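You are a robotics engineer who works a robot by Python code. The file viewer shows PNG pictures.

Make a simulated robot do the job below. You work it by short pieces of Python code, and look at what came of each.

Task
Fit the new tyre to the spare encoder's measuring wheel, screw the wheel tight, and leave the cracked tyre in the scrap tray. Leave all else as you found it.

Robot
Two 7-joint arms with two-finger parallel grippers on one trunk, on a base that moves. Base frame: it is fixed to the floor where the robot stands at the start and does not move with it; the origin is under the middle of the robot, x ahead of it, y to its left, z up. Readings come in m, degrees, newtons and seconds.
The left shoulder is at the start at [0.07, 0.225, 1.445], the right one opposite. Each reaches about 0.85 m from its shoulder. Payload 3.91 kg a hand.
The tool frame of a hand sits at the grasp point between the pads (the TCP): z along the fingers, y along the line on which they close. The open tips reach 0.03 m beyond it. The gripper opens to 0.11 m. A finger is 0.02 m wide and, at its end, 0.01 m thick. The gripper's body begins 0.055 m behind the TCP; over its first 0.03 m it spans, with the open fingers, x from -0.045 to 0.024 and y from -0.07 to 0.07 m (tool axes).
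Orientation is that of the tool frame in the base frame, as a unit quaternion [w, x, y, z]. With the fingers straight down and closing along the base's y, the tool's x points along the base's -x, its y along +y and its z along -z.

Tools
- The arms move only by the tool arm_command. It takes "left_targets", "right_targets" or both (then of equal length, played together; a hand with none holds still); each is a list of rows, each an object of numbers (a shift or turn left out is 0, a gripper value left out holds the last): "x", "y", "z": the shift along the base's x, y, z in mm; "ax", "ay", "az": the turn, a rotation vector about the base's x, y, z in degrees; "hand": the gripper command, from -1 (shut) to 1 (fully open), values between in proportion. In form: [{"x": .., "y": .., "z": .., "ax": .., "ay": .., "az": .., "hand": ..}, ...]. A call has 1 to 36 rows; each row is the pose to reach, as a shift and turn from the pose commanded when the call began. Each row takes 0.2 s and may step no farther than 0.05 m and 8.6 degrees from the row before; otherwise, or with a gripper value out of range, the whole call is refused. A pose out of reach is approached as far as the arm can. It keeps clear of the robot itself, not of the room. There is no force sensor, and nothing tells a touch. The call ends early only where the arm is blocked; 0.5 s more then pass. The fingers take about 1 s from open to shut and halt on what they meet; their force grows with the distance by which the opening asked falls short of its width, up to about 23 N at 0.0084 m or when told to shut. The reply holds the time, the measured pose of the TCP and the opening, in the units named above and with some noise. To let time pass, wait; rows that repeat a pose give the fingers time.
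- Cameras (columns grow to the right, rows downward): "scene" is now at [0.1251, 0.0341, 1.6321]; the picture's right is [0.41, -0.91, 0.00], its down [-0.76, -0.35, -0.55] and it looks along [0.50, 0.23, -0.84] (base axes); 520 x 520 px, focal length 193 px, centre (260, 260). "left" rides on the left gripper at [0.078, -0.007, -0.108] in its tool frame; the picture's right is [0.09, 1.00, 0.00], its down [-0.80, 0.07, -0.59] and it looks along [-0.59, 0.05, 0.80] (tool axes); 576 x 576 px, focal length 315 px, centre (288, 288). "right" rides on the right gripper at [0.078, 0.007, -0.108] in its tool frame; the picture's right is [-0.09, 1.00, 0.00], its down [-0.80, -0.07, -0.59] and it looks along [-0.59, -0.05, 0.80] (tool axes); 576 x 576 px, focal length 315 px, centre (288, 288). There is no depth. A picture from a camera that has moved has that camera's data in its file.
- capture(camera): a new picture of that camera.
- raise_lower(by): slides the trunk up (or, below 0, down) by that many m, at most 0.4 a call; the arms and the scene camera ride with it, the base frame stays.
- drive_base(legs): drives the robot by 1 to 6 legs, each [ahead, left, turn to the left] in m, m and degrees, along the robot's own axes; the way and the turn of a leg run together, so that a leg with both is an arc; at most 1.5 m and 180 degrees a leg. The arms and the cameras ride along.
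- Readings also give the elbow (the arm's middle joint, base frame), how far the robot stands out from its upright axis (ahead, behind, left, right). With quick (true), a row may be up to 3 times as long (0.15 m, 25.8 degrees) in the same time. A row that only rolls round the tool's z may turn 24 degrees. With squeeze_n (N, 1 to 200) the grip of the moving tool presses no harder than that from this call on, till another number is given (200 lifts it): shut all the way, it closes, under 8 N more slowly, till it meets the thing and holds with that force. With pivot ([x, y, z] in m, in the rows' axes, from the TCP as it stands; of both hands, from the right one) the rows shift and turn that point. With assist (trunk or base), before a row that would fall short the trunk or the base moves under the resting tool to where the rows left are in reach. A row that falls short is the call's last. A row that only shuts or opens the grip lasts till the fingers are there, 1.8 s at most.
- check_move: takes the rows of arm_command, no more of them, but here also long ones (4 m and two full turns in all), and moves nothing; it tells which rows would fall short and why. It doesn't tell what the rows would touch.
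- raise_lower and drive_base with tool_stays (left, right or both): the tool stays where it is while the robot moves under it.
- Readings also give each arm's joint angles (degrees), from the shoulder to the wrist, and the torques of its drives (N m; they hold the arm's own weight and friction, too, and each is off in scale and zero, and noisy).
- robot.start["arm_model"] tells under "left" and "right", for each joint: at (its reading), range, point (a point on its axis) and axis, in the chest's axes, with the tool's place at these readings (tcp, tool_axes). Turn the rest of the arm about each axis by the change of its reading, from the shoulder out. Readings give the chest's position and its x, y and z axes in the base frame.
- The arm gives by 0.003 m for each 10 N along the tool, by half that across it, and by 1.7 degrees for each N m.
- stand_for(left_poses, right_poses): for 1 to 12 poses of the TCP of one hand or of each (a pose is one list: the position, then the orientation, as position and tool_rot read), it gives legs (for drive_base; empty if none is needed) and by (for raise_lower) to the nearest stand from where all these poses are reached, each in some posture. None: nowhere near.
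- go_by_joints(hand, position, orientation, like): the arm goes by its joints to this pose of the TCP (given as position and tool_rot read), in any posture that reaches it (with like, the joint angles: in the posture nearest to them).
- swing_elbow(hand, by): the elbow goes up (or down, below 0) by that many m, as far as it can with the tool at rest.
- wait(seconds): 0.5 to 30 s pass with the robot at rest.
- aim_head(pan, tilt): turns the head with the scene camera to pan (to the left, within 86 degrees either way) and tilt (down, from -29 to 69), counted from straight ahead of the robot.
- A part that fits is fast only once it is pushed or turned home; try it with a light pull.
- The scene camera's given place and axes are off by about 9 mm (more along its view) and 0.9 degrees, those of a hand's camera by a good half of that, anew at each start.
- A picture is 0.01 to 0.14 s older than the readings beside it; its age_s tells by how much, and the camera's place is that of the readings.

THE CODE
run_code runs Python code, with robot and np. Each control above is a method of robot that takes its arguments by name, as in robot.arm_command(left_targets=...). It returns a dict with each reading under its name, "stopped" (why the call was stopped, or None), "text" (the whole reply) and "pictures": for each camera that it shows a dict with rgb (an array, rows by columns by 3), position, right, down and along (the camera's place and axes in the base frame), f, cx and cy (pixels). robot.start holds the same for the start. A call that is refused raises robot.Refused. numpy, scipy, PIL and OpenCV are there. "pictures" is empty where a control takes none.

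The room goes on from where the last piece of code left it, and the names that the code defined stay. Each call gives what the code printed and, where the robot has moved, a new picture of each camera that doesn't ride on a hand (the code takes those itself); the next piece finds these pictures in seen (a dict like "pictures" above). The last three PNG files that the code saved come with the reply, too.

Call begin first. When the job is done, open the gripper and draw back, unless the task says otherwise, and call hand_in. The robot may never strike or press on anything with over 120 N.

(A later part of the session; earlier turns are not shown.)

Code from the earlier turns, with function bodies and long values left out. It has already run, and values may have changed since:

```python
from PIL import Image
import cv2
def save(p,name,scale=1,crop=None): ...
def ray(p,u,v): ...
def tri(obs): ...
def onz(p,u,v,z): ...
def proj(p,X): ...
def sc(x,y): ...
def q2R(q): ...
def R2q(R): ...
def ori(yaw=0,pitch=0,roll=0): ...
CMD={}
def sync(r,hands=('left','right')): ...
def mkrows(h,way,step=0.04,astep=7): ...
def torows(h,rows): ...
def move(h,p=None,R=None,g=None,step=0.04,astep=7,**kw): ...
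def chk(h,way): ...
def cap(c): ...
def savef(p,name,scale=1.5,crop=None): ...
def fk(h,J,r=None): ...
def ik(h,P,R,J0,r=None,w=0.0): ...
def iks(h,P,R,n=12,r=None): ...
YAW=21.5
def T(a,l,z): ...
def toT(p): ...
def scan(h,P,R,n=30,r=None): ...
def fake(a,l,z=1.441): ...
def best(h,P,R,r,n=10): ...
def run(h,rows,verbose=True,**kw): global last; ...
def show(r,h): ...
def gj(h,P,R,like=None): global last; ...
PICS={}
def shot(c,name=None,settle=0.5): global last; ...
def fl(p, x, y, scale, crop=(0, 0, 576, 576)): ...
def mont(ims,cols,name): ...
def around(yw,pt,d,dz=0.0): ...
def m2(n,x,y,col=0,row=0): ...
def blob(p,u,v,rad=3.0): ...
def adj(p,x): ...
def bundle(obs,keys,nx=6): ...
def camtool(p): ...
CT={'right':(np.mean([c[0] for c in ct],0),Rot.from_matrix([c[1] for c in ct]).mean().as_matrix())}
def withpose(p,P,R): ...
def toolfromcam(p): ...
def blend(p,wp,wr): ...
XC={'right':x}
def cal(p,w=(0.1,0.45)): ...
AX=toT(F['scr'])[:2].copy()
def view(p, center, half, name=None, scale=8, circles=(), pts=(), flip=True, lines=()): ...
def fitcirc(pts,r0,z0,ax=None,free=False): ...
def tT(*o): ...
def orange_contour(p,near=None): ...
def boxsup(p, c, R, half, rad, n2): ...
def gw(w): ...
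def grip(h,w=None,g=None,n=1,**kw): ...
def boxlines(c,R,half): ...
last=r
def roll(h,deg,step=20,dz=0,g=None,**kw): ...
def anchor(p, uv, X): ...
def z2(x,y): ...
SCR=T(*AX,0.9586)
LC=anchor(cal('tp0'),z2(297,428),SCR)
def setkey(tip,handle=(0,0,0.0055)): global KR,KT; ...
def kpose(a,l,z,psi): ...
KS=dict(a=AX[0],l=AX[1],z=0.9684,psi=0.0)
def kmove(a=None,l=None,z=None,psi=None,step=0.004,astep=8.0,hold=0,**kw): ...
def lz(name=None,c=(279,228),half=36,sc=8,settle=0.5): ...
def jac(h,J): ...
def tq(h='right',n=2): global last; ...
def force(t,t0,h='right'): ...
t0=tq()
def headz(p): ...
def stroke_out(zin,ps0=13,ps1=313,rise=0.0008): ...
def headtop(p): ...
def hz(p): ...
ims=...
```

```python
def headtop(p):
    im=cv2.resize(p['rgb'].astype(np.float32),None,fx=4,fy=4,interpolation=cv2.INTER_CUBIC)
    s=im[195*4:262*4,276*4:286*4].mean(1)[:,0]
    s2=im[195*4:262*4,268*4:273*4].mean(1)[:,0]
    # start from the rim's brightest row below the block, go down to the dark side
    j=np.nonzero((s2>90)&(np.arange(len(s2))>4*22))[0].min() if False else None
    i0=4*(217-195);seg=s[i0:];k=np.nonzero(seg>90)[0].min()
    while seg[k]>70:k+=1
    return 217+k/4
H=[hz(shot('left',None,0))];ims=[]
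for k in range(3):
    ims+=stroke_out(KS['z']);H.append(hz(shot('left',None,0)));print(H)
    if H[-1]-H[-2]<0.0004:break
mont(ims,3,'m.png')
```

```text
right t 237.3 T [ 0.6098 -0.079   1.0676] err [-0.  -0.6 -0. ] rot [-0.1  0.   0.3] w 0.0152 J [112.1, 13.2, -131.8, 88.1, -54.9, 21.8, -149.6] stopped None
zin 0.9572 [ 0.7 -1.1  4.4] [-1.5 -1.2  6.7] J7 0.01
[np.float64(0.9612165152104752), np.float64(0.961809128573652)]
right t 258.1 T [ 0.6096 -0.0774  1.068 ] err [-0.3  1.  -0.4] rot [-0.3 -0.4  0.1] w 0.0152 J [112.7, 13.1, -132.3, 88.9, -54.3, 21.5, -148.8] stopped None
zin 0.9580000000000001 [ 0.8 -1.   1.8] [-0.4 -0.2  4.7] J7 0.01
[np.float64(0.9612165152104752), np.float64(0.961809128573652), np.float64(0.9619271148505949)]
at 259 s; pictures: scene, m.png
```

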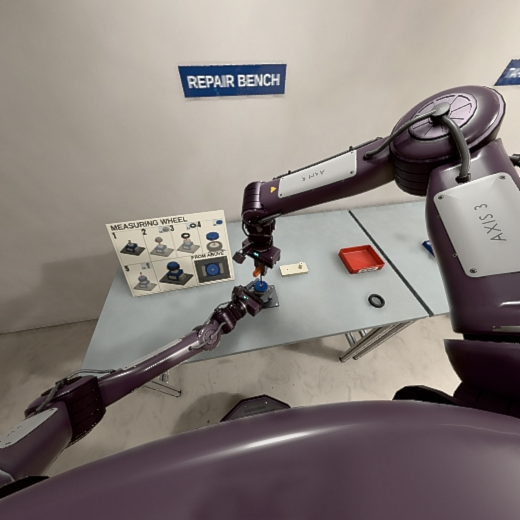

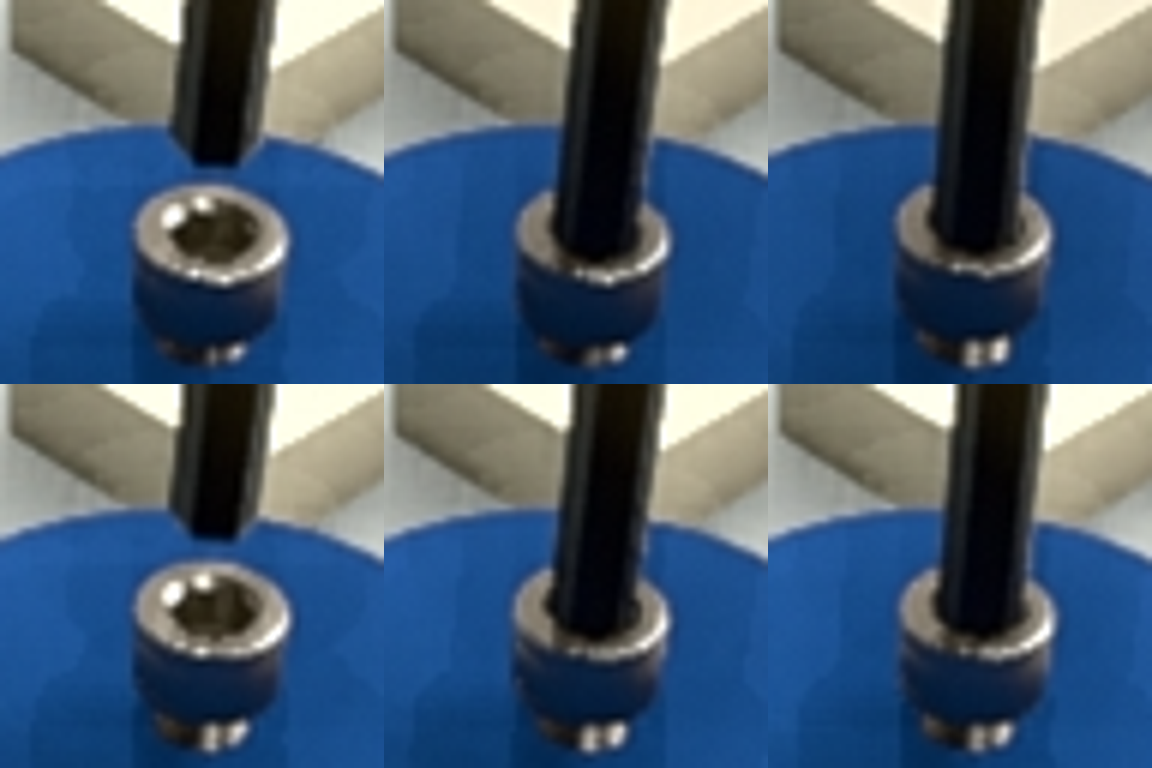

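```python
kmove(z=0.968,step=0.002,verbose=False);i1=lz('free',c=(279,226),half=32,sc=8)
kmove(z=0.985,step=0.01,verbose=False)
kmove(psi=90,astep=8.4,verbose=False)
kmove(a=0.7184,l=-0.2789,step=0.03)
kmove(z=0.945,step=0.02)
pr=shot('right','s0');pl=shot('left','s0l',0)
i2=view(cal(pr),(0.7184,-0.2789,0.9088),32,None,8,circles=[((0.7184,-0.2789,0.9088),0.0035),((0.7184,-0.2789,0.9088),0.0085)])
i3=view(cal(pl),(0.7184,-0.2789,0.92),32,None,8,circles=[((0.7184,-0.2789,0.9088),0.0035)],pts=[(0.7184,-0.2789,0.945)],flip=False)
mont([i1,i2,i3],3,'m.png')
```

```text
right t 270.8 T [ 0.7181 -0.2787  1.0941] err [-0.2  0.3 -0.5] rot [-0.3 -0.1  0.3] w 0.0152 J [102.7, 25.5, -126.7, 53.1, -70.1, 27.9, 28.6] stopped None
right t 271.9 T [ 0.7185 -0.2782  1.0535] err [ 0.2  0.8 -1.1] rot [-0.3 -0.1  0.3] w 0.0152 J [97.9, 25.0, -126.3, 51.3, -66.6, 26.0, 29.2] stopped None
at 272 s; pictures: scene, m.png
```

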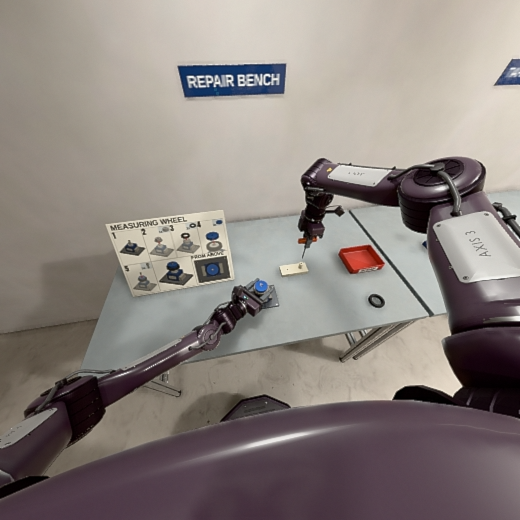

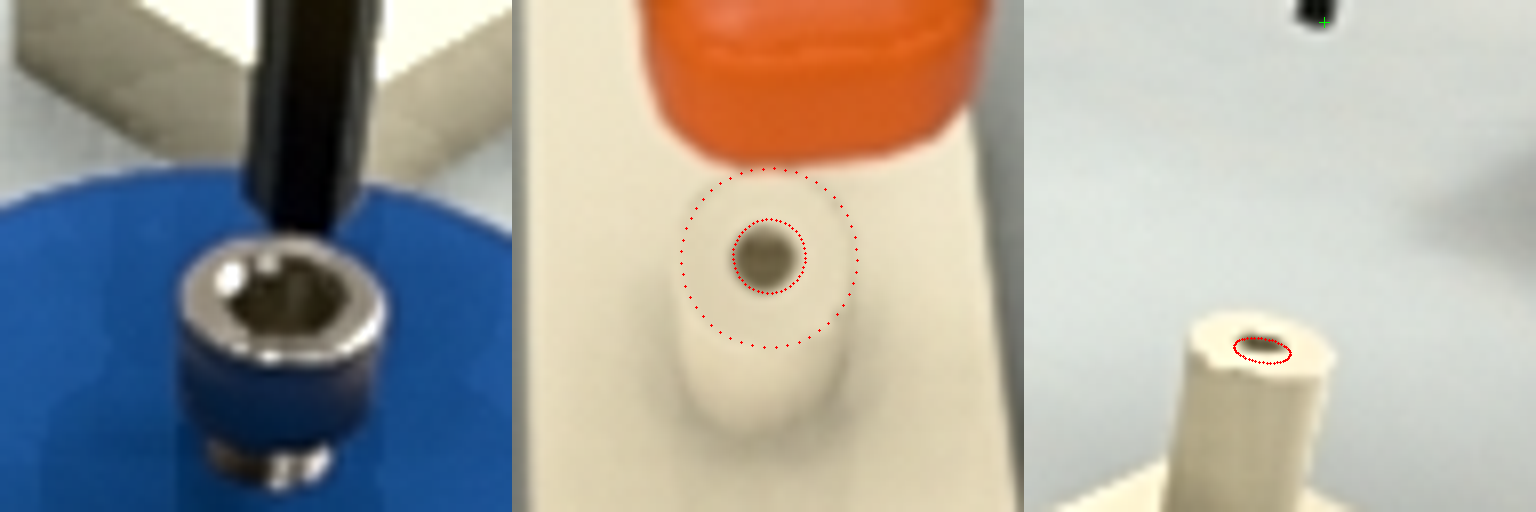

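```python
SL=np.array([0.7179,-0.2791])
kmove(a=SL[0],l=SL[1],z=0.912,step=0.008)
def slv(): 
    pl=shot('left',None);return view(cal(pl),(0.7184,-0.2789,0.915),20,None,14,flip=False)
i1=slv();t0=tq(n=1)
kmove(z=0.9095,step=0.002);i2=slv();print(force(tq(n=1),t0))
kmove(z=0.9075,step=0.002);i3=slv();print(force(tq(n=1),t0))
mont([i1,i2,i3],3,'m.png')
```

```text
right t 273.9 T [ 0.7182 -0.2787  1.0208] err [ 0.4  0.5 -0.8] rot [-0.3 -0.1  0.3] w 0.0152 J [93.8, 23.9, -126.3, 48.5, -63.7, 25.2, 29.1] stopped None
right t 275.5 T [ 0.7178 -0.2779  1.0184] err [-0.1  1.3 -0.7] rot [-0.3 -0.1  0.3] w 0.0152 J [93.5, 23.9, -126.2, 48.4, -63.6, 25.1, 29.2] stopped None
[0.1 0.2 0.1]
right t 277.2 T [ 0.7177 -0.2781  1.0182] err [-0.2  1.1  1.1] rot [-0.1 -0.2  0.3] w 0.0152 J [93.4, 24.0, -126.1, 48.6, -63.4, 24.8, 29.3] stopped None
[0.4 0.1 3.8]
at 278 s; pictures: scene, m.png
```

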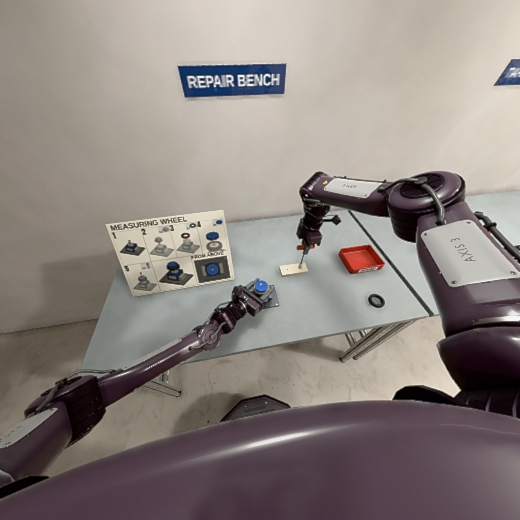

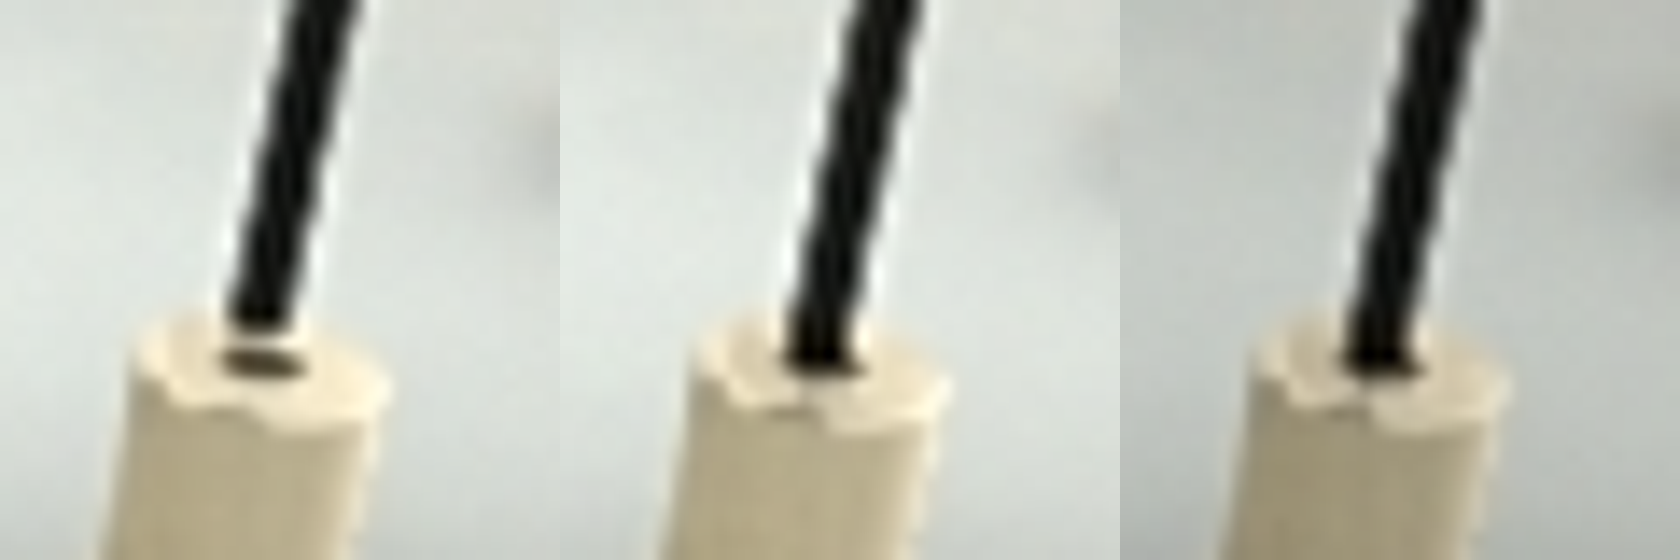

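```python
kmove(z=0.911,verbose=False)
SL=SL-0.0007*np.array([0.88,0.47])
kmove(a=SL[0],l=SL[1],hold=1);i1=slv()
kmove(z=0.9075,step=0.0015);i2=slv();f_=force(tq(n=1),t0);print(f_)
if f_[2]<2:
    kmove(z=0.905,step=0.0015);print(force(tq(n=1),t0))
i3=slv()
mont([i1,i2,i3],3,'m.png')
```

```text
right t 279.1 T [ 0.7166 -0.2786  1.02  ] err [-0.7  0.9 -0.6] rot [-0.1 -0.2  0.3] w 0.0152 J [93.7, 24.2, -126.1, 48.9, -63.7, 24.8, 29.2] stopped None
right t 280.4 T [ 0.7173 -0.2787  1.0192] err [0.  0.8 2.1] rot [-0.1  0.   0.1] w 0.0152 J [93.4, 23.9, -126.1, 48.2, -63.6, 25.1, 29.1] stopped None
[-0.5 -0.2  4.5]
at 282 s; pictures: scene, m.png
```

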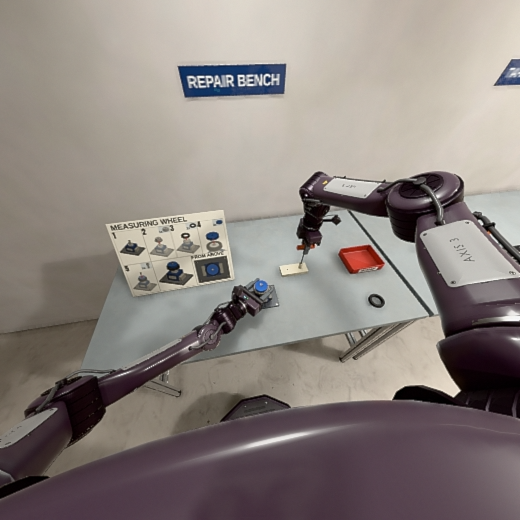

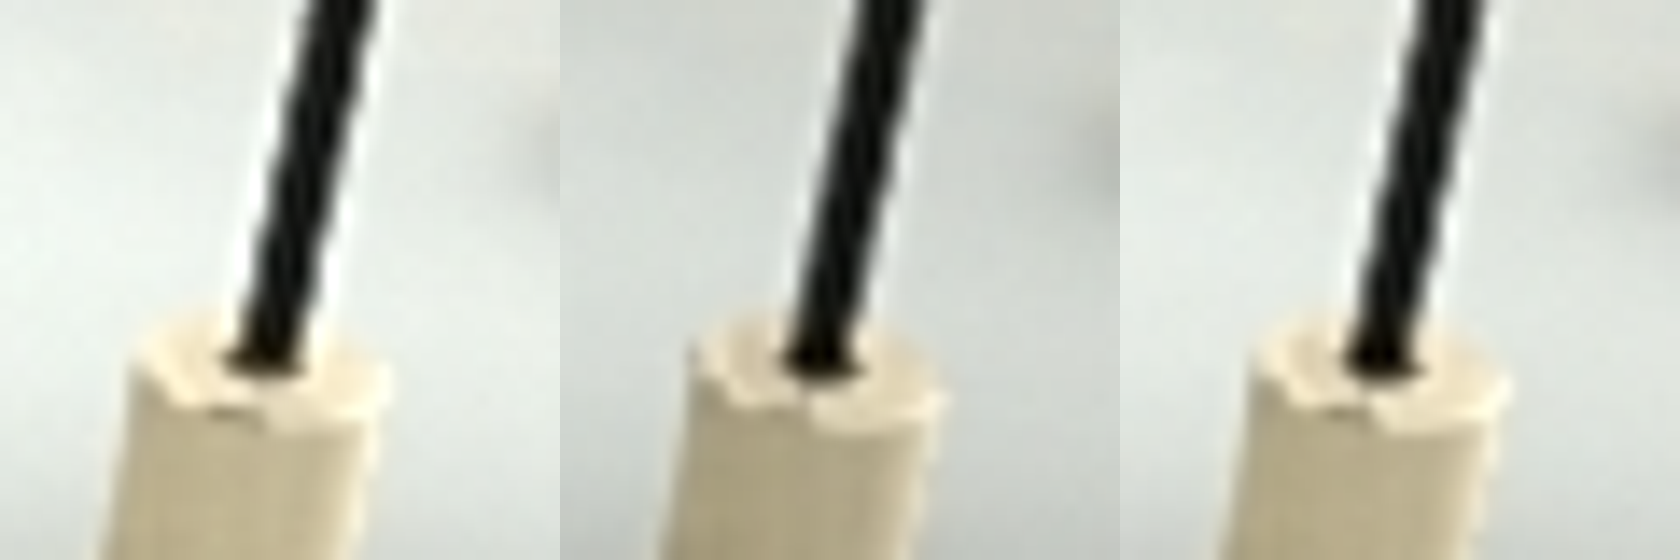

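```python
def shaft(p,X0,z0,z1,hw=8):
    # sub-pixel centre line of the dark shaft between heights z0..z1 ; returns lateral offset (mm, + = picture right) from the vertical through X0, at z0
    pc=cal(p) if 'cmd' in p and not p.get('done') else p
    g=p['rgb'].astype(float).mean(2);offs=[];zs=[]
    A,Bq=proj(pc,T(*X0,z0)),proj(pc,T(*X0,z1))
    for v in range(int(np.ceil(Bq[1])),int(A[1])):
        t=(v+0.5-A[1])/(Bq[1]-A[1]);u=A[0]+t*(Bq[0]-A[0]);u0=int(u)-hw
        row=g[v,u0:u0+2*hw+1];bg=(row[:2].mean()+row[-2:].mean())/2;w=np.clip((bg*0.95-row)/(bg*0.95-row.min()),0,1)
        offs.append((w*(np.arange(len(row))+u0+0.5)).sum()/w.sum()-u);zs.append(t)
    d=(T(*X0,z0)-pc['position'])@pc['along']
    k=np.polyfit(zs,offs,1);return k[1]*d/pc['f']*1000,np.mean(offs)*d/pc['f']*1000
kmove(z=0.914,verbose=False)
LF=cal(shot('left'));
def lfix(p):
    q=dict(LF);q['rgb']=p['rgb'];q['done']=True;return q
print('hole',blob(LF,*(proj(LF,T(0.7184,-0.2789,0.9088))-[.5,1.2]),2.5),proj(LF,T(*SL,0.9088)))
for ps in [90,150,210,270,180,90,0,90]:
    kmove(psi=ps,astep=8.4,verbose=False);p=shot('left')
    print(ps,np.round(shaft(lfix(p),SL,0.917,0.945),2),np.round(toT(np.array(last['right_position'])-CMD['right'][0])*1000,1))
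```

```text
hole (np.float64(331.96398568349514), np.float64(136.09927693774884)) [333.1151 137.0953]
90 [-0.86 -0.6 ] [-1.2  0.  -1. ]
150 [-0.53 -0.7 ] [ 1.   0.6 -0.7]
210 [-0.09 -0.43] [-0.8  0.3 -0.4]
270 [ 0.11 -0.13] [-0.9  1.2 -1.4]
180 [-0.64 -0.95] [ 0.8  0.8 -0.1]
90 [-1.05 -0.88] [ 0.4  1.5 -1.4]
0 [-0.76 -0.43] [-1.   1.7 -0.4]
90 [-0.84 -0.6 ] [-1.1  0.5  0.9]
at 306 s; pictures: scene
```

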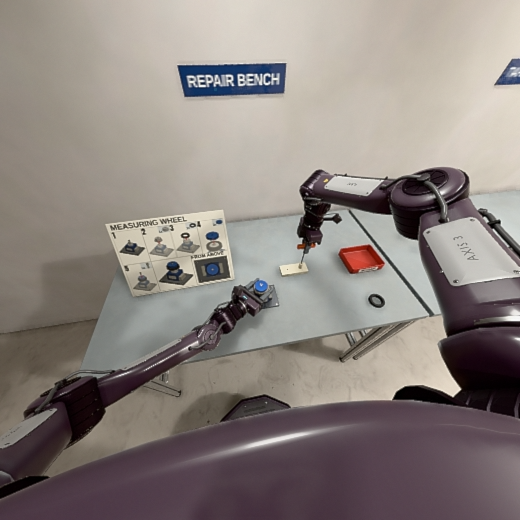

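```python
SL0=SL+0.0003*np.array([0.88,0.47])
def probe(xy,ztop,zlow,thr=2.2):
    kmove(z=ztop,verbose=False);kmove(a=xy[0],l=xy[1],verbose=False);kmove(z=ztop-0.0012,verbose=False)
    t0=tq(n=1);kmove(z=zlow,step=0.0015,verbose=False);f_=force(tq(n=1),t0)
    print(np.round(xy,4),f_,np.round(toT(np.array(last['right_position'])-CMD['right'][0])*1000,1))
    return f_[2]<thr
for d in [0.8,-0.8,1.6,-1.6]:
    xy=SL0+d*0.001*np.array([0.47,-0.88])
    if probe(xy,0.9115,0.9073): print('in');break
Image.fromarray(slv()).save('a.png')
```

```text
[ 0.7179 -0.28  ] [ 0.7 -1.2 -0.9] [-1.5  0.7  1. ]
in
at 310 s; pictures: scene, a.png
```

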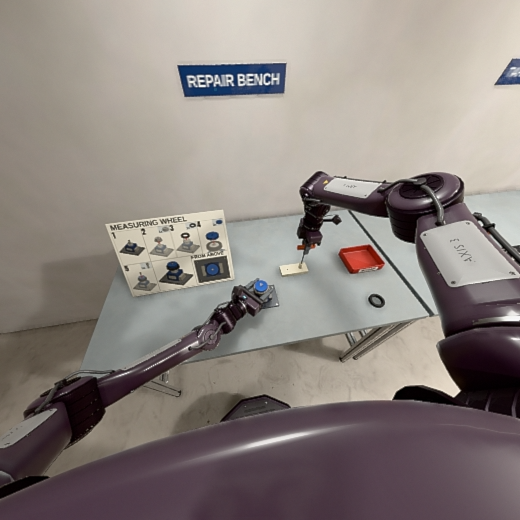

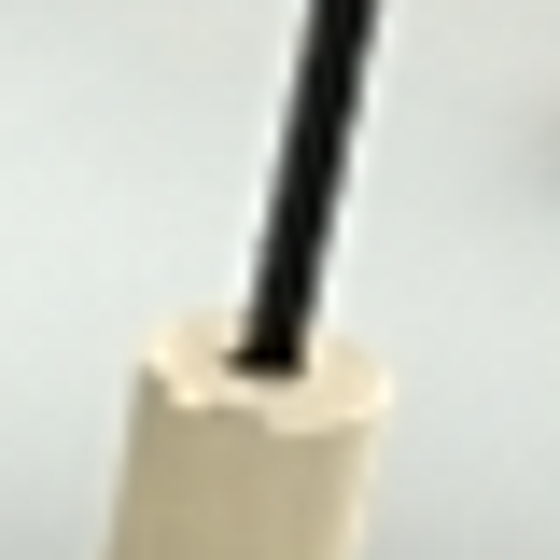

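```python
t0=tq(n=2)
for z in [0.9058,0.904]:
    kmove(z=z);f_=force(tq(n=1),t0);print(f_)
    if f_[2]>3:break
Image.fromarray(slv()).save('a.png')
```

```text
right t 311.2 T [ 0.717  -0.28    1.0164] err [-0.9  0.1  1. ] rot [-0.2 -0.1  0. ] w 0.0152 J [92.9, 24.1, -125.2, 47.9, -64.1, 24.4, 28.6] stopped None
[1.  0.5 0.5]
right t 312.3 T [ 0.716  -0.2799  1.0135] err [-1.9  0.2 -0.1] rot [-0.4 -0.2  0.1] w 0.0152 J [92.7, 24.0, -125.2, 47.9, -64.0, 24.1, 28.8] stopped None
[ 1.2 -0.9  0.5]
at 313 s; pictures: scene, a.png
```

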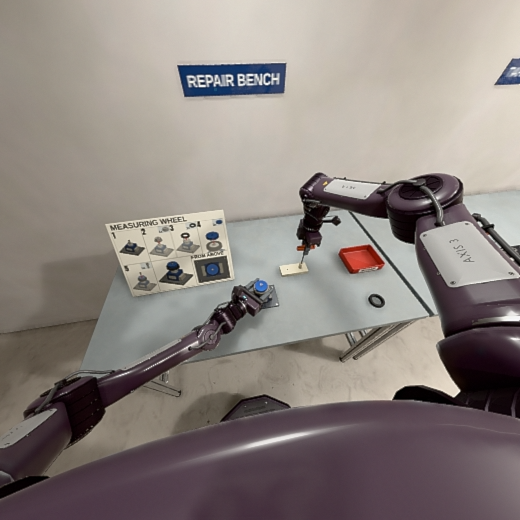

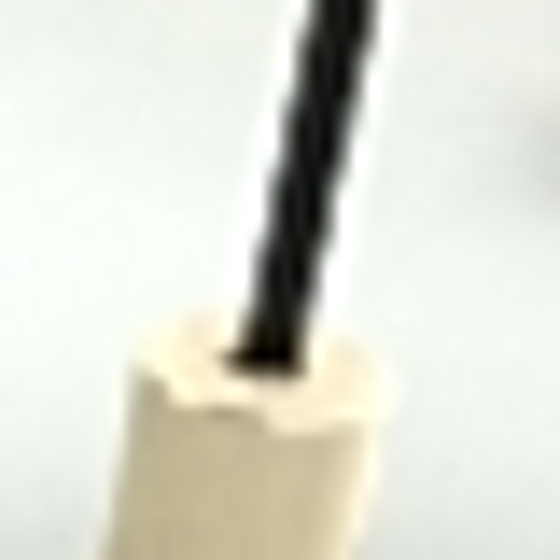

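```python
SL=np.array([0.7183,-0.2799])
for z in [0.896,0.888,0.882,0.880]:
    kmove(a=SL[0],l=SL[1],z=z,step=0.003);f_=force(tq(n=1),t0);print(f_)
    if f_[2]>4:break
KPUT=(CMD['right'][0].copy(),CMD['right'][1],dict(KS))
if KS['z']<0.885:
    grip('right',0.024,n=2);grip('right',0.05)
    p=shot('right','kp0')
    move('right',CMD['right'][0]+[0,0,0.07],step=0.02)
    p2=shot('right','kp1');pl=shot('left',None,0)
    mont([p['rgb'][::-1,::-1],p2['rgb'][::-1,::-1],pl['rgb']],3,'m.png')
```

```text
right t 314.5 T [ 0.7174 -0.2805  1.0064] err [-0.9 -0.6  0.8] rot [-0.  -0.1  0. ] w 0.0152 J [91.5, 23.6, -125.3, 46.5, -63.2, 24.5, 28.4] stopped None
[-0.2 -0.1  0.7]
right t 316.0 T [ 0.7171 -0.2805  0.9978] err [-1.2 -0.5  0.2] rot [-0.2 -0.1 -0.1] w 0.0152 J [90.5, 23.0, -125.3, 45.6, -62.5, 24.4, 28.4] stopped None
[ 0.9 -1.   0.3]
right t 317.3 T [ 0.7174 -0.2794  0.9911] err [-0.8  0.6 -0.5] rot [-0.1  0.   0. ] w 0.0152 J [89.6, 22.6, -125.4, 44.7, -62.0, 24.4, 28.3] stopped None
[ 0.6 -1.1  0.2]
right t 318.4 T [ 0.7178 -0.2805  0.9899] err [-0.4 -0.5  0.3] rot [-0.  -0.1 -0.1] w 0.0152 J [89.3, 22.5, -125.4, 44.5, -61.8, 24.4, 28.3] stopped None
[ 0.7 -1.5  1.1]
right t 319.9 T [ 0.7182 -0.2794  0.9895] err [-0.1  0.6 -0.1] rot [-0.  -0.1 -0.1] w 0.0244 J [89.2, 22.2, -125.5, 44.0, -61.9, 24.7, 28.2] stopped None
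right t 320.9 T [ 0.7171 -0.2796  0.9903] err [-1.1  0.4  0.7] rot [ 0.1 -0.   0. ] w 0.0504 J [89.3, 22.4, -125.5, 44.2, -61.9, 24.7, 28.1] stopped None
right t 322.8 T [ 0.7177 -0.2799  1.0595] err [-0.5  0.  -0.1] rot [ 0.1 -0.   0. ] w 0.0504 J [97.6, 25.6, -123.5, 50.5, -69.1, 24.7, 27.4] stopped None
at 323 s; pictures: scene, m.png
```

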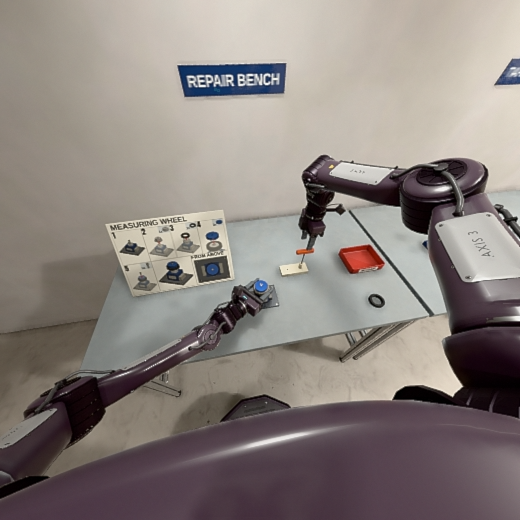

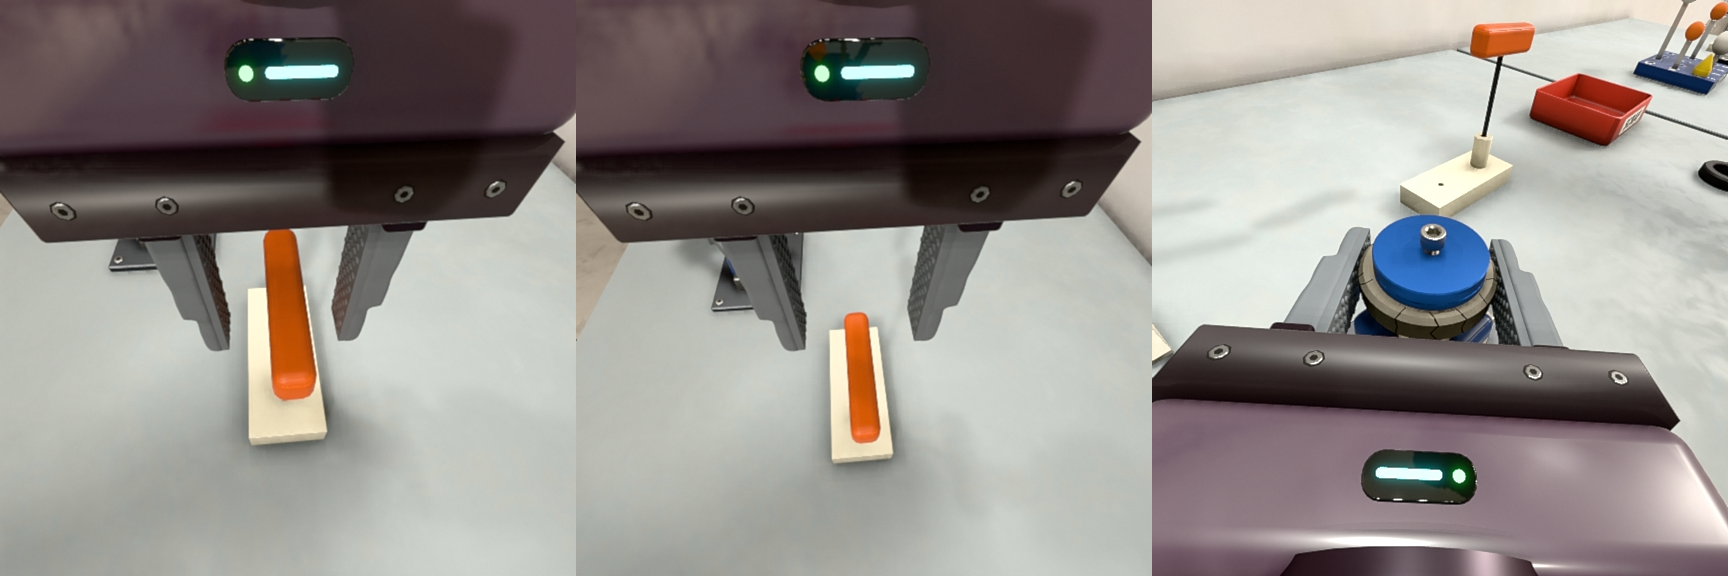

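```python
def toolcam(c):
    t,M=CT[c];p=dict(position=t,right=M[:,0],down=M[:,1],along=M[:,2],f=314.6,cx=288.,cy=288.)
    return adj(p,XC[c])
def fingerview(p,name,c,half,sc,flip):
    q=toolcam(p['cam']);q['rgb']=p['rgb']
    w=p['w']/2;L=[]
    ti=lambda X:toT(np.array(X))
    for s_ in(-1,1):
        cs=[(-0.01,s_*w,-0.02),(-0.01,s_*w,0.03),(0.01,s_*w,0.03),(0.01,s_*w,-0.02)]
        L+=[(ti(cs[i]),ti(cs[i+1])) for i in range(3)]
    return view(q,c,half,name,sc,lines=L,flip=flip)
fingerview(PICS['h0'],'a.png',(280,270),140,4,False)
fingerview(PICS['kp1'],'b.png',(292,270),90,6,True)
print(best('left',T(*AX,0.964)-ori(YAW-50,88,180).apply([0,0,0.02]),ori(YAW-50,88,180),last))
```

```text
[([37, 24, -96, 75, 36, 8, -128], 43), ([-2, -8, -8, 75, -41, 5, 163], 9)]
at 323 s; pictures: a.png, b.png
```

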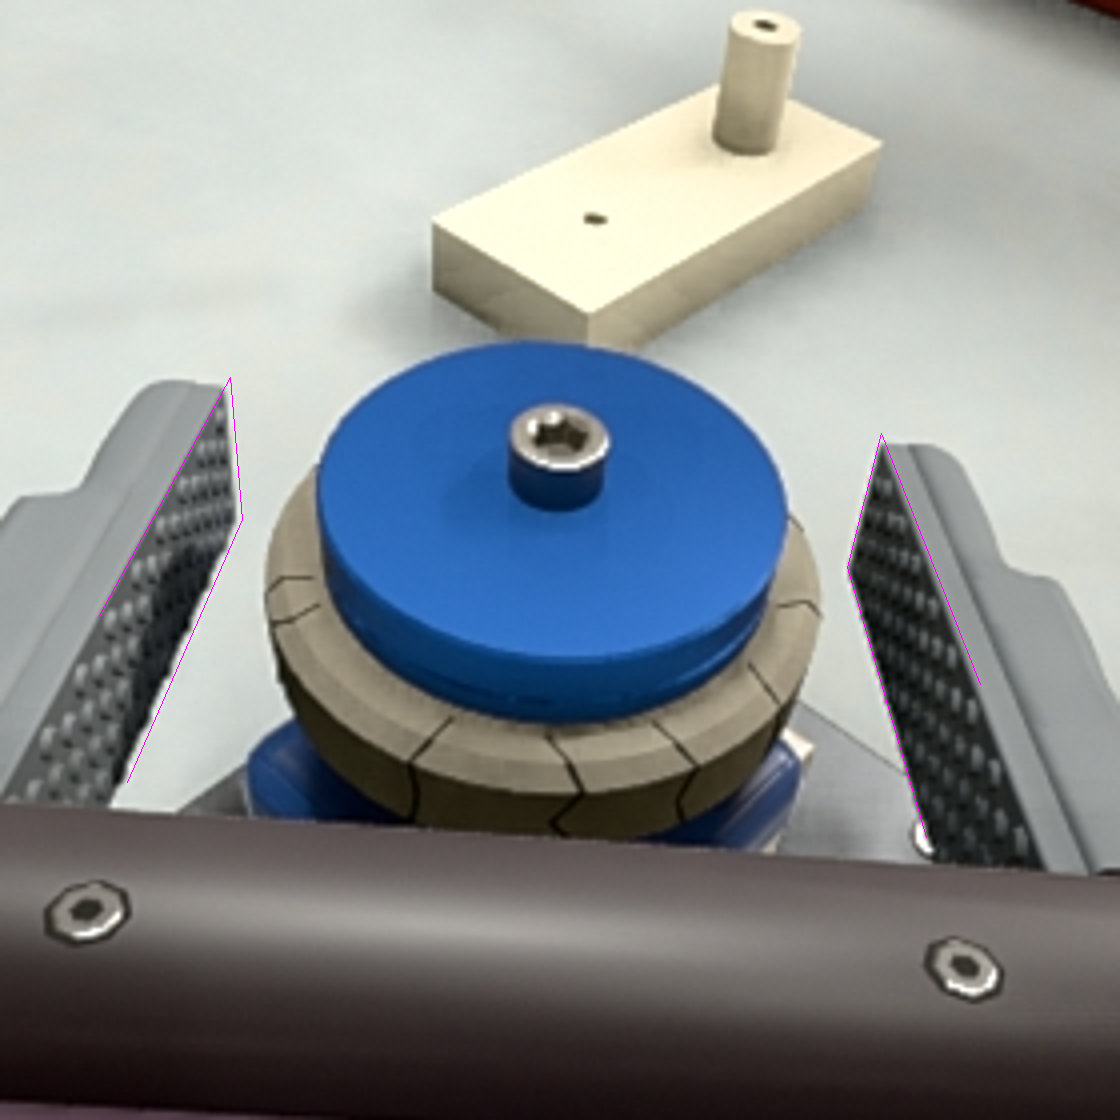

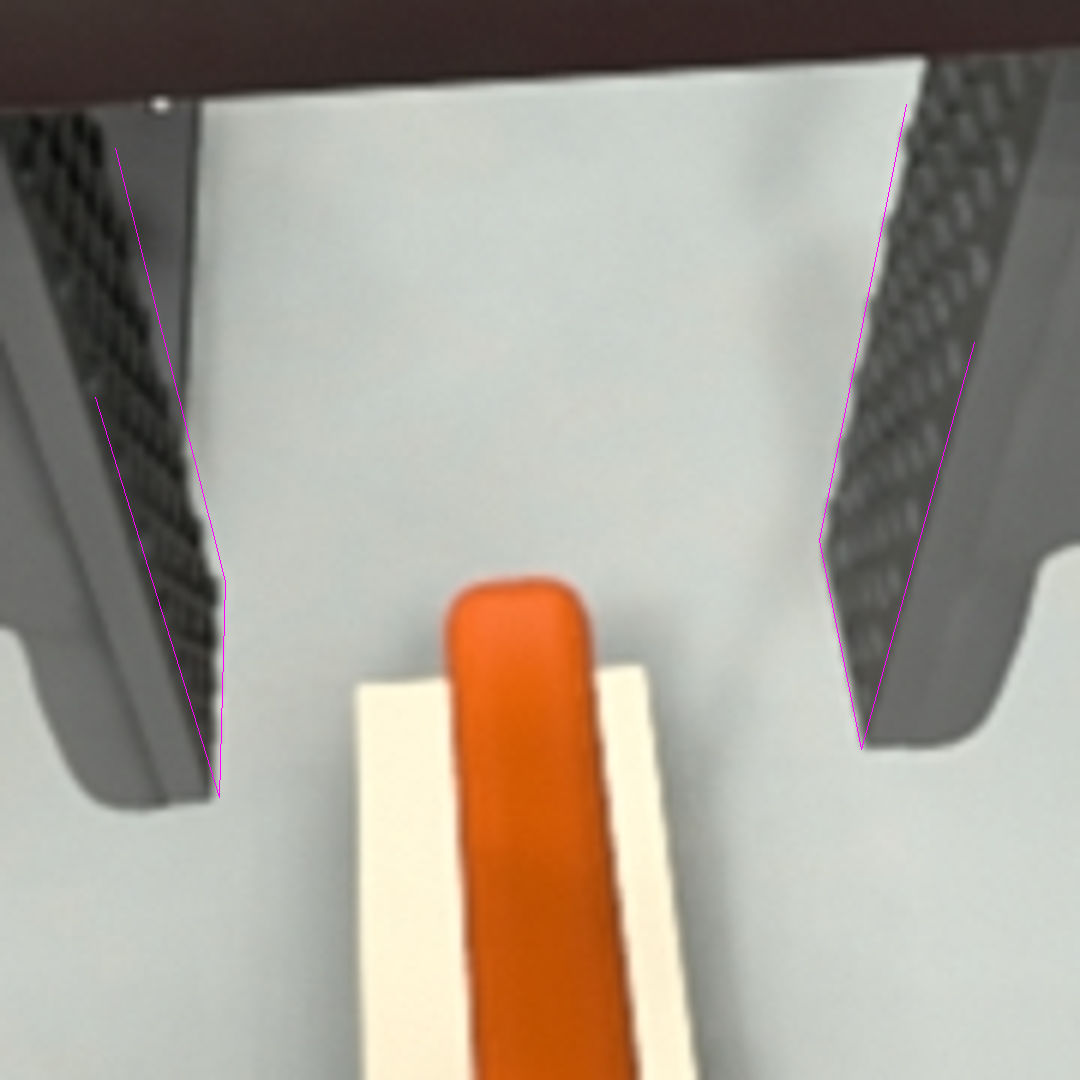

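```python
grip('left',0.08,n=2)
RS=ori(YAW-50,88,180)
PS=T(*AX,0.9646)-RS.apply([0,0,0.019])
move('left',CMD['left'][0]+[0,0,0.04],step=0.02)
move('left',PS+[0,0,0.012],RS,g=gw(0.03))
RV=ori(YAW+45,45);PV=T(*AX,0.965)-RV.apply([0,0,0.12])
print(toT(PV))
move('right',T(0.62,-0.24,1.10),ori(YAW+60,15),g=1)
move('right',PV,RV)
move('left',PS+[0,0,0.002],step=0.004)
pl=shot('left','g0');pr=shot('right','g0r',0)
mont([view(cal(pl),(*AX,0.96),60,None,6,flip=False),view(cal(pr),(*AX,0.96),60,None,6)],2,'m.png')
```

```text
left t 324.4 T [ 0.6076 -0.0771  0.9388] err [-0.3 -0.8  1.7] rot [ 0.3  0.3 -0.2] w 0.0801 J [28.9, 22.0, -77.6, 76.3, 14.5, 3.3, -140.3] stopped None
left t 325.1 T [ 0.6081 -0.0767  0.9768] err [ 0.1 -0.5 -0.3] rot [ 0.4  0.4 -0.1] w 0.0801 J [30.5, 25.7, -76.7, 84.8, 12.6, -2.4, -139.6] stopped None
left t 326.1 T [ 0.5976 -0.0649  0.9766] err [-0.1 -1.  -0.7] rot [ 0.3  0.4 -0.1] w 0.0304 J [26.3, 25.4, -76.6, 81.2, 21.1, 10.6, -141.3] stopped None
[ 0.5499 -0.1385  1.0499]
right t 328.3 T [ 0.6187 -0.2411  1.1008] err [-1.3 -1.1  0.8] rot [0.2 0.  0.2] w 0.1099 J [98.5, 56.0, -105.0, 95.0, -67.4, 9.3, 70.0] stopped None
right t 329.9 T [ 0.5477 -0.1379  1.0496] err [-2.2  0.6 -0.3] rot [-0.3 -0.  -0.1] w 0.1099 J [77.2, 71.9, -107.0, 123.3, -19.9, -15.6, 78.1] stopped None
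left t 330.8 T [ 0.598  -0.0647  0.967 ] err [ 0.4 -0.7 -0.3] rot [ 0.2 -0.1 -0.1] w 0.0304 J [26.0, 24.0, -76.8, 78.1, 21.7, 12.6, -141.3] stopped None
at 331 s; pictures: scene, m.png
```

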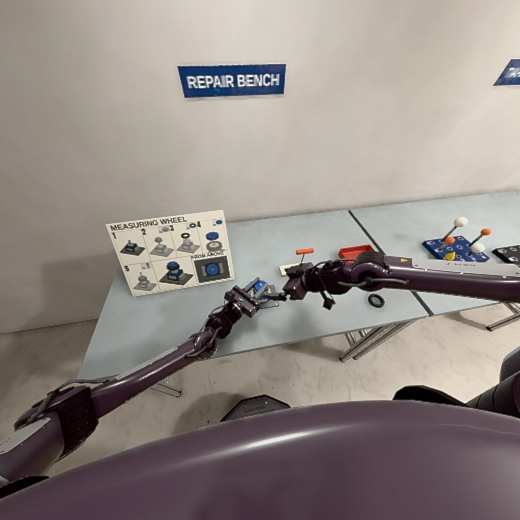

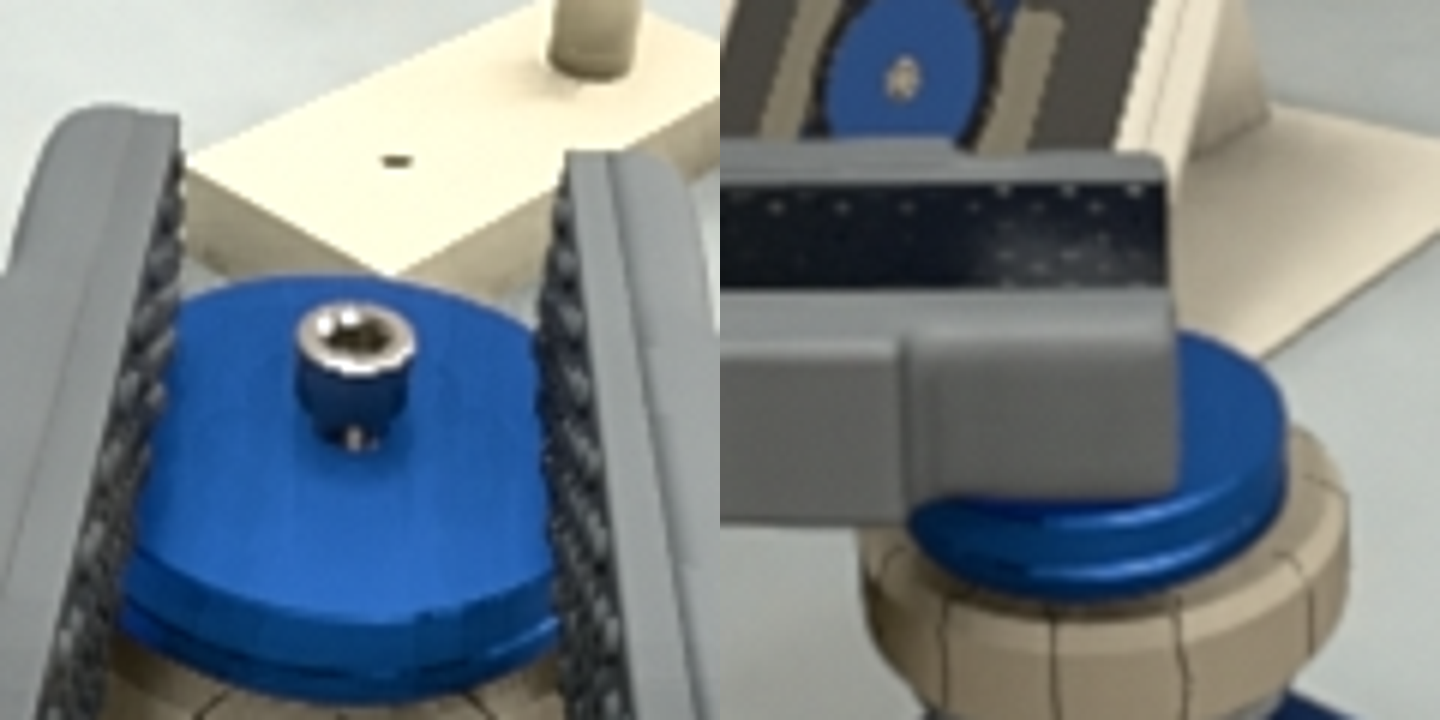

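```python
pc=cal(pl);view(pc,(*AX,0.96),60,None,6,flip=False);b=view.back
bl=blend(pl,(0.1,0.45),(0.1,0.45))
tc=toolcam('left');_,u,v=b(355,340);o,d=ray(tc,u,v)
X=onz(pc,u,v,0.9624);dist=np.linalg.norm(X-pc['position']);print(toT(X),'in tool',(o+d*dist)*1000)
move('left',PS)
grip('left',0.016,n=2)
grip('left',g=-1,n=2,squeeze_n=12)
pl=shot('left','g1');i1=view(cal(pl),(279,228),60,None,5,flip=False)
tl0=tq('left')
move('left',PS+[0,0,0.003],step=0.001);tl=tq('left');print(force(tl,tl0,'left'))
pl=shot('left','g2',0);pr=shot('right','g2r',0)
mont([i1,view(cal(pl),(279,228),60,None,5,flip=False),view(cal(pr),(*AX,0.96),60,None,5)],3,'m.png')
```

```text
[ 0.6099 -0.0779  0.9624] in tool [-4.4286 -0.5251 18.5445]
left t 331.8 T [ 0.5977 -0.0648  0.9658] err [ 0.1 -0.8  0.5] rot [ 0.2 -0.1 -0.2] w 0.0304 J [25.9, 23.8, -76.8, 77.7, 21.7, 12.9, -141.3] stopped None
left t 332.8 T [ 0.5976 -0.0647  0.9655] err [-0.1 -0.8  0.2] rot [ 0.2 -0.1 -0.1] w 0.0163 J [25.9, 23.9, -76.8, 77.7, 21.7, 12.9, -141.3] stopped None
left t 334.0 T [ 0.5976 -0.0652  0.9655] err [-0.1 -1.2  0.2] rot [-0.1  0.1 -0.2] w 0.0092 J [25.9, 23.7, -76.7, 77.5, 21.7, 13.0, -141.1] stopped None
left t 336.9 T [ 0.5976 -0.0646  0.9695] err [-0.1 -0.7  1.2] rot [ 0.1  0.1 -0.2] w 0.0092 J [26.0, 24.2, -76.7, 78.5, 21.5, 12.4, -141.1] stopped None
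[ 0.9 -0.3 -2.6]
at 338 s; pictures: scene, m.png
```

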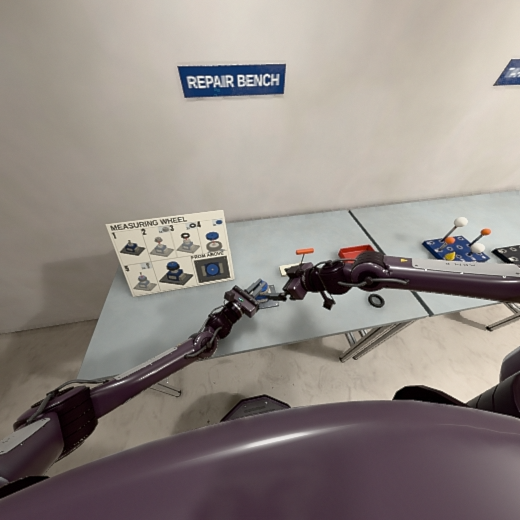

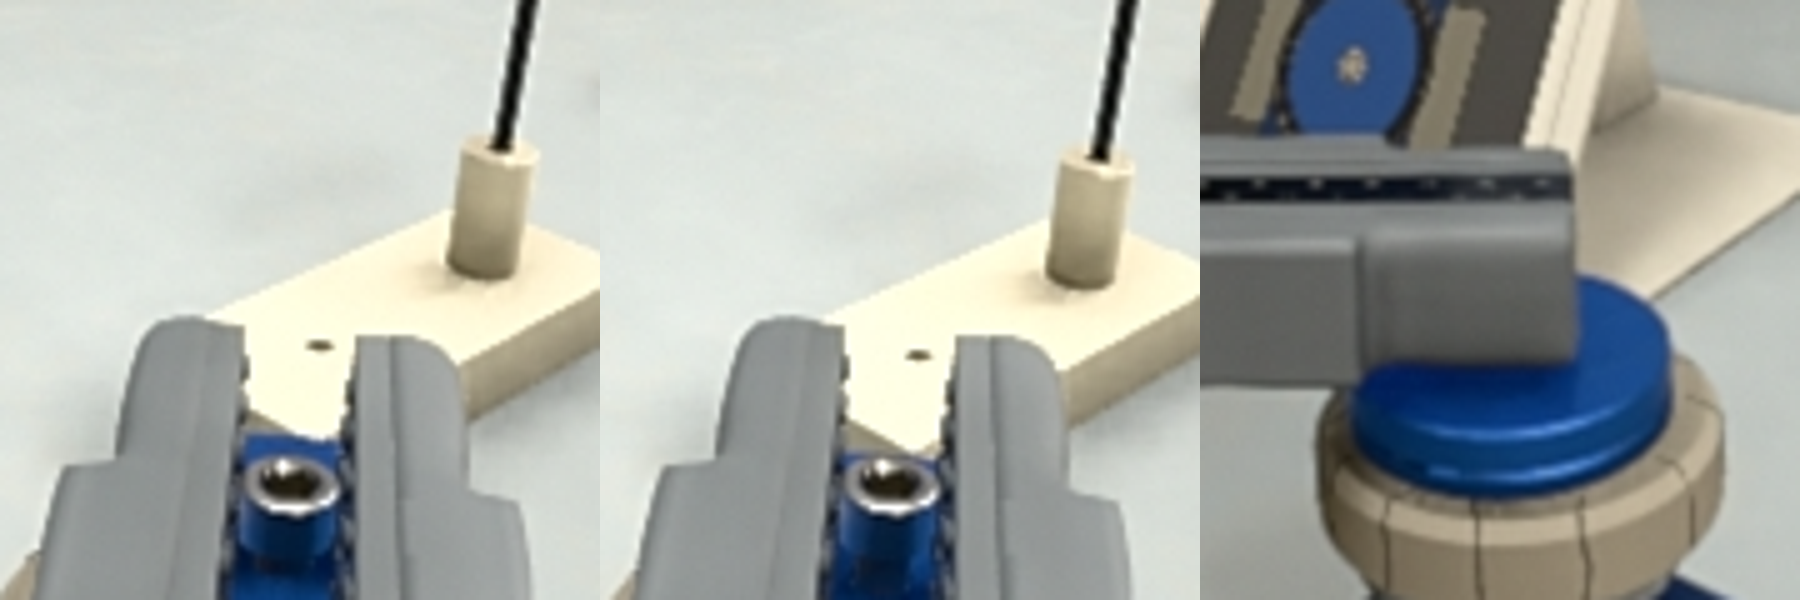

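```python
move('left',PS+[0,0,0.012],step=0.002,squeeze_n=20)
pr=shot('right','g3r');i1=view(cal(pr),(*AX,0.965),50,None,6)
move('left',PS+[0,0,0.030],step=0.003)
pl=shot('left','g4');pr=shot('right','g4r',0)
mont([i1,view(cal(pl),(279,275),50,None,6,flip=False),view(cal(pr),(*AX,0.965),50,None,6)],3,'m.png')
```

```text
left t 339.2 T [ 0.5974 -0.0654  0.9773] err [-0.3 -1.4  0. ] rot [ 0.2  0.3 -0. ] w 0.009 J [26.3, 25.1, -76.6, 80.5, 21.1, 11.0, -141.1] stopped None
left t 341.4 T [ 0.5968 -0.064   0.9949] err [-0.9 -0.  -0.4] rot [ 0.1  0.1 -0.2] w 0.009 J [27.0, 26.9, -76.3, 84.5, 20.4, 8.4, -141.1] stopped None
at 342 s; pictures: scene, m.png
```

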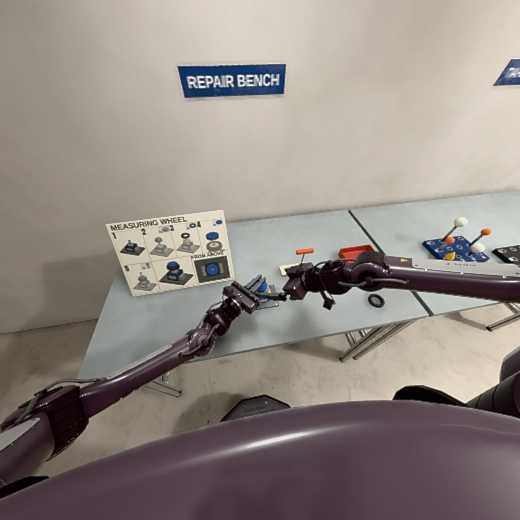

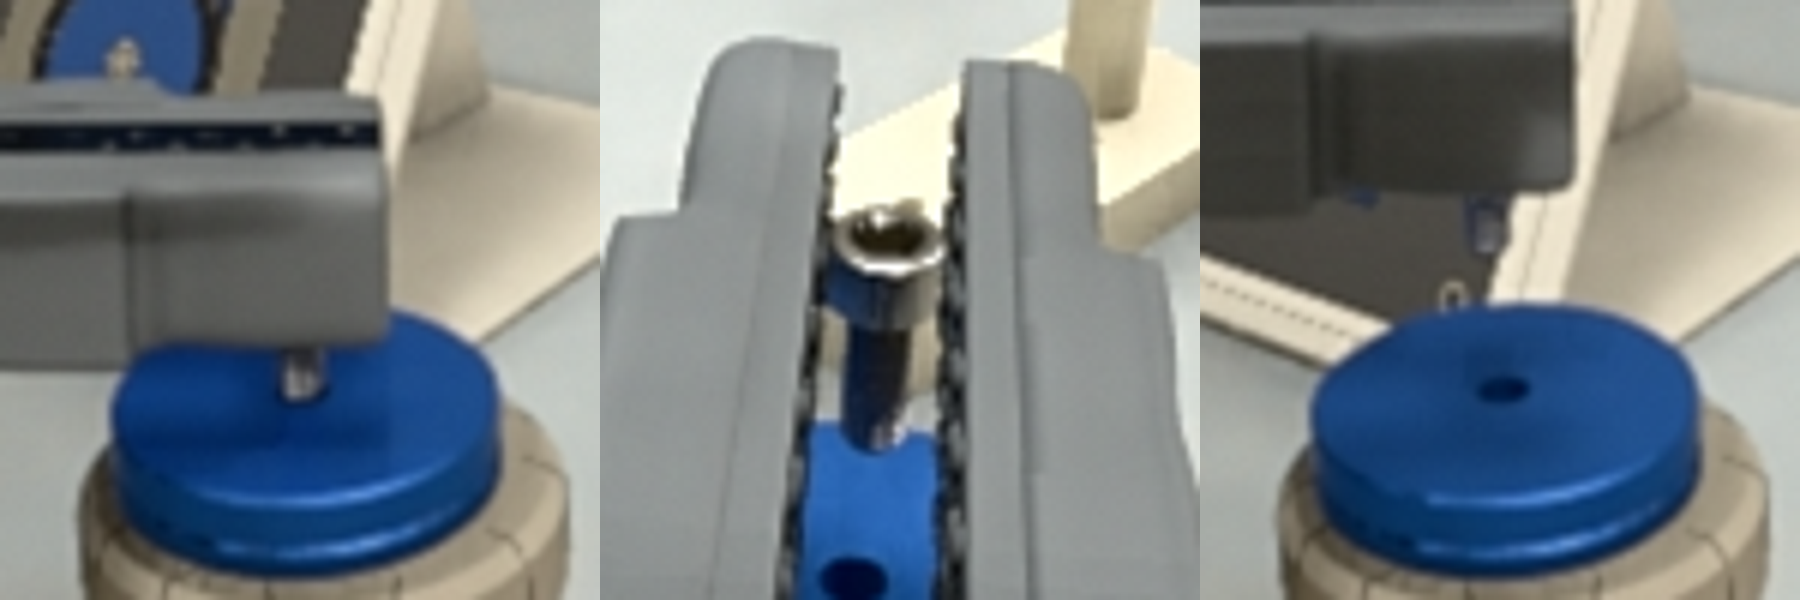

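```python
PBACK=T(*AX,0.96)-RS.apply([0,0,0.135])
move('left',np.r_[PBACK[:2],PS[2]+0.03],step=0.025)
move('left',PBACK,step=0.02)
GY=40
move('right',T(0.58,-0.11,1.07),ori(YAW+GY,15),g=gw(0.075))
move('right',T(*AX,1.02),ori(YAW+GY,0))
pl=shot('left','e0');pr=shot('right','e0r',0)
cir=[((*AX,0.9529),0.0235),((*AX,0.9529),0.0033)]
mont([view(cal(pl),(*AX,0.96),70,None,5,flip=False,circles=cir),view(cal(pr),(*AX,0.953),70,None,5,circles=cir)],2,'m.png')
```

```text
left t 343.4 T [0.5234 0.0251 0.9957] err [0.3 0.3 0.4] rot [ 0.1  0.1 -0.2] w 0.009 J [18.6, 45.4, -77.7, 100.8, 26.4, 12.5, -142.4] stopped None
left t 344.3 T [0.5221 0.0244 0.9645] err [-1.1 -0.5 -0.2] rot [ 0.   0.2 -0.2] w 0.009 J [17.4, 42.0, -78.2, 94.2, 27.5, 16.4, -142.3] stopped None
right t 346.4 T [ 0.5799 -0.1087  1.0697] err [-0.1  1.3 -0.3] rot [-0.1  0.  -0.2] w 0.0749 J [91.8, 42.7, -101.8, 106.1, -65.5, -7.6, 111.9] stopped None
right t 347.6 T [ 0.6093 -0.0783  1.0196] err [-0.5  0.2 -0.4] rot [-0.1 -0.  -0.2] w 0.0749 J [90.7, 20.1, -109.1, 79.7, -71.6, 3.8, 110.0] stopped None
at 348 s; pictures: scene, m.png
```

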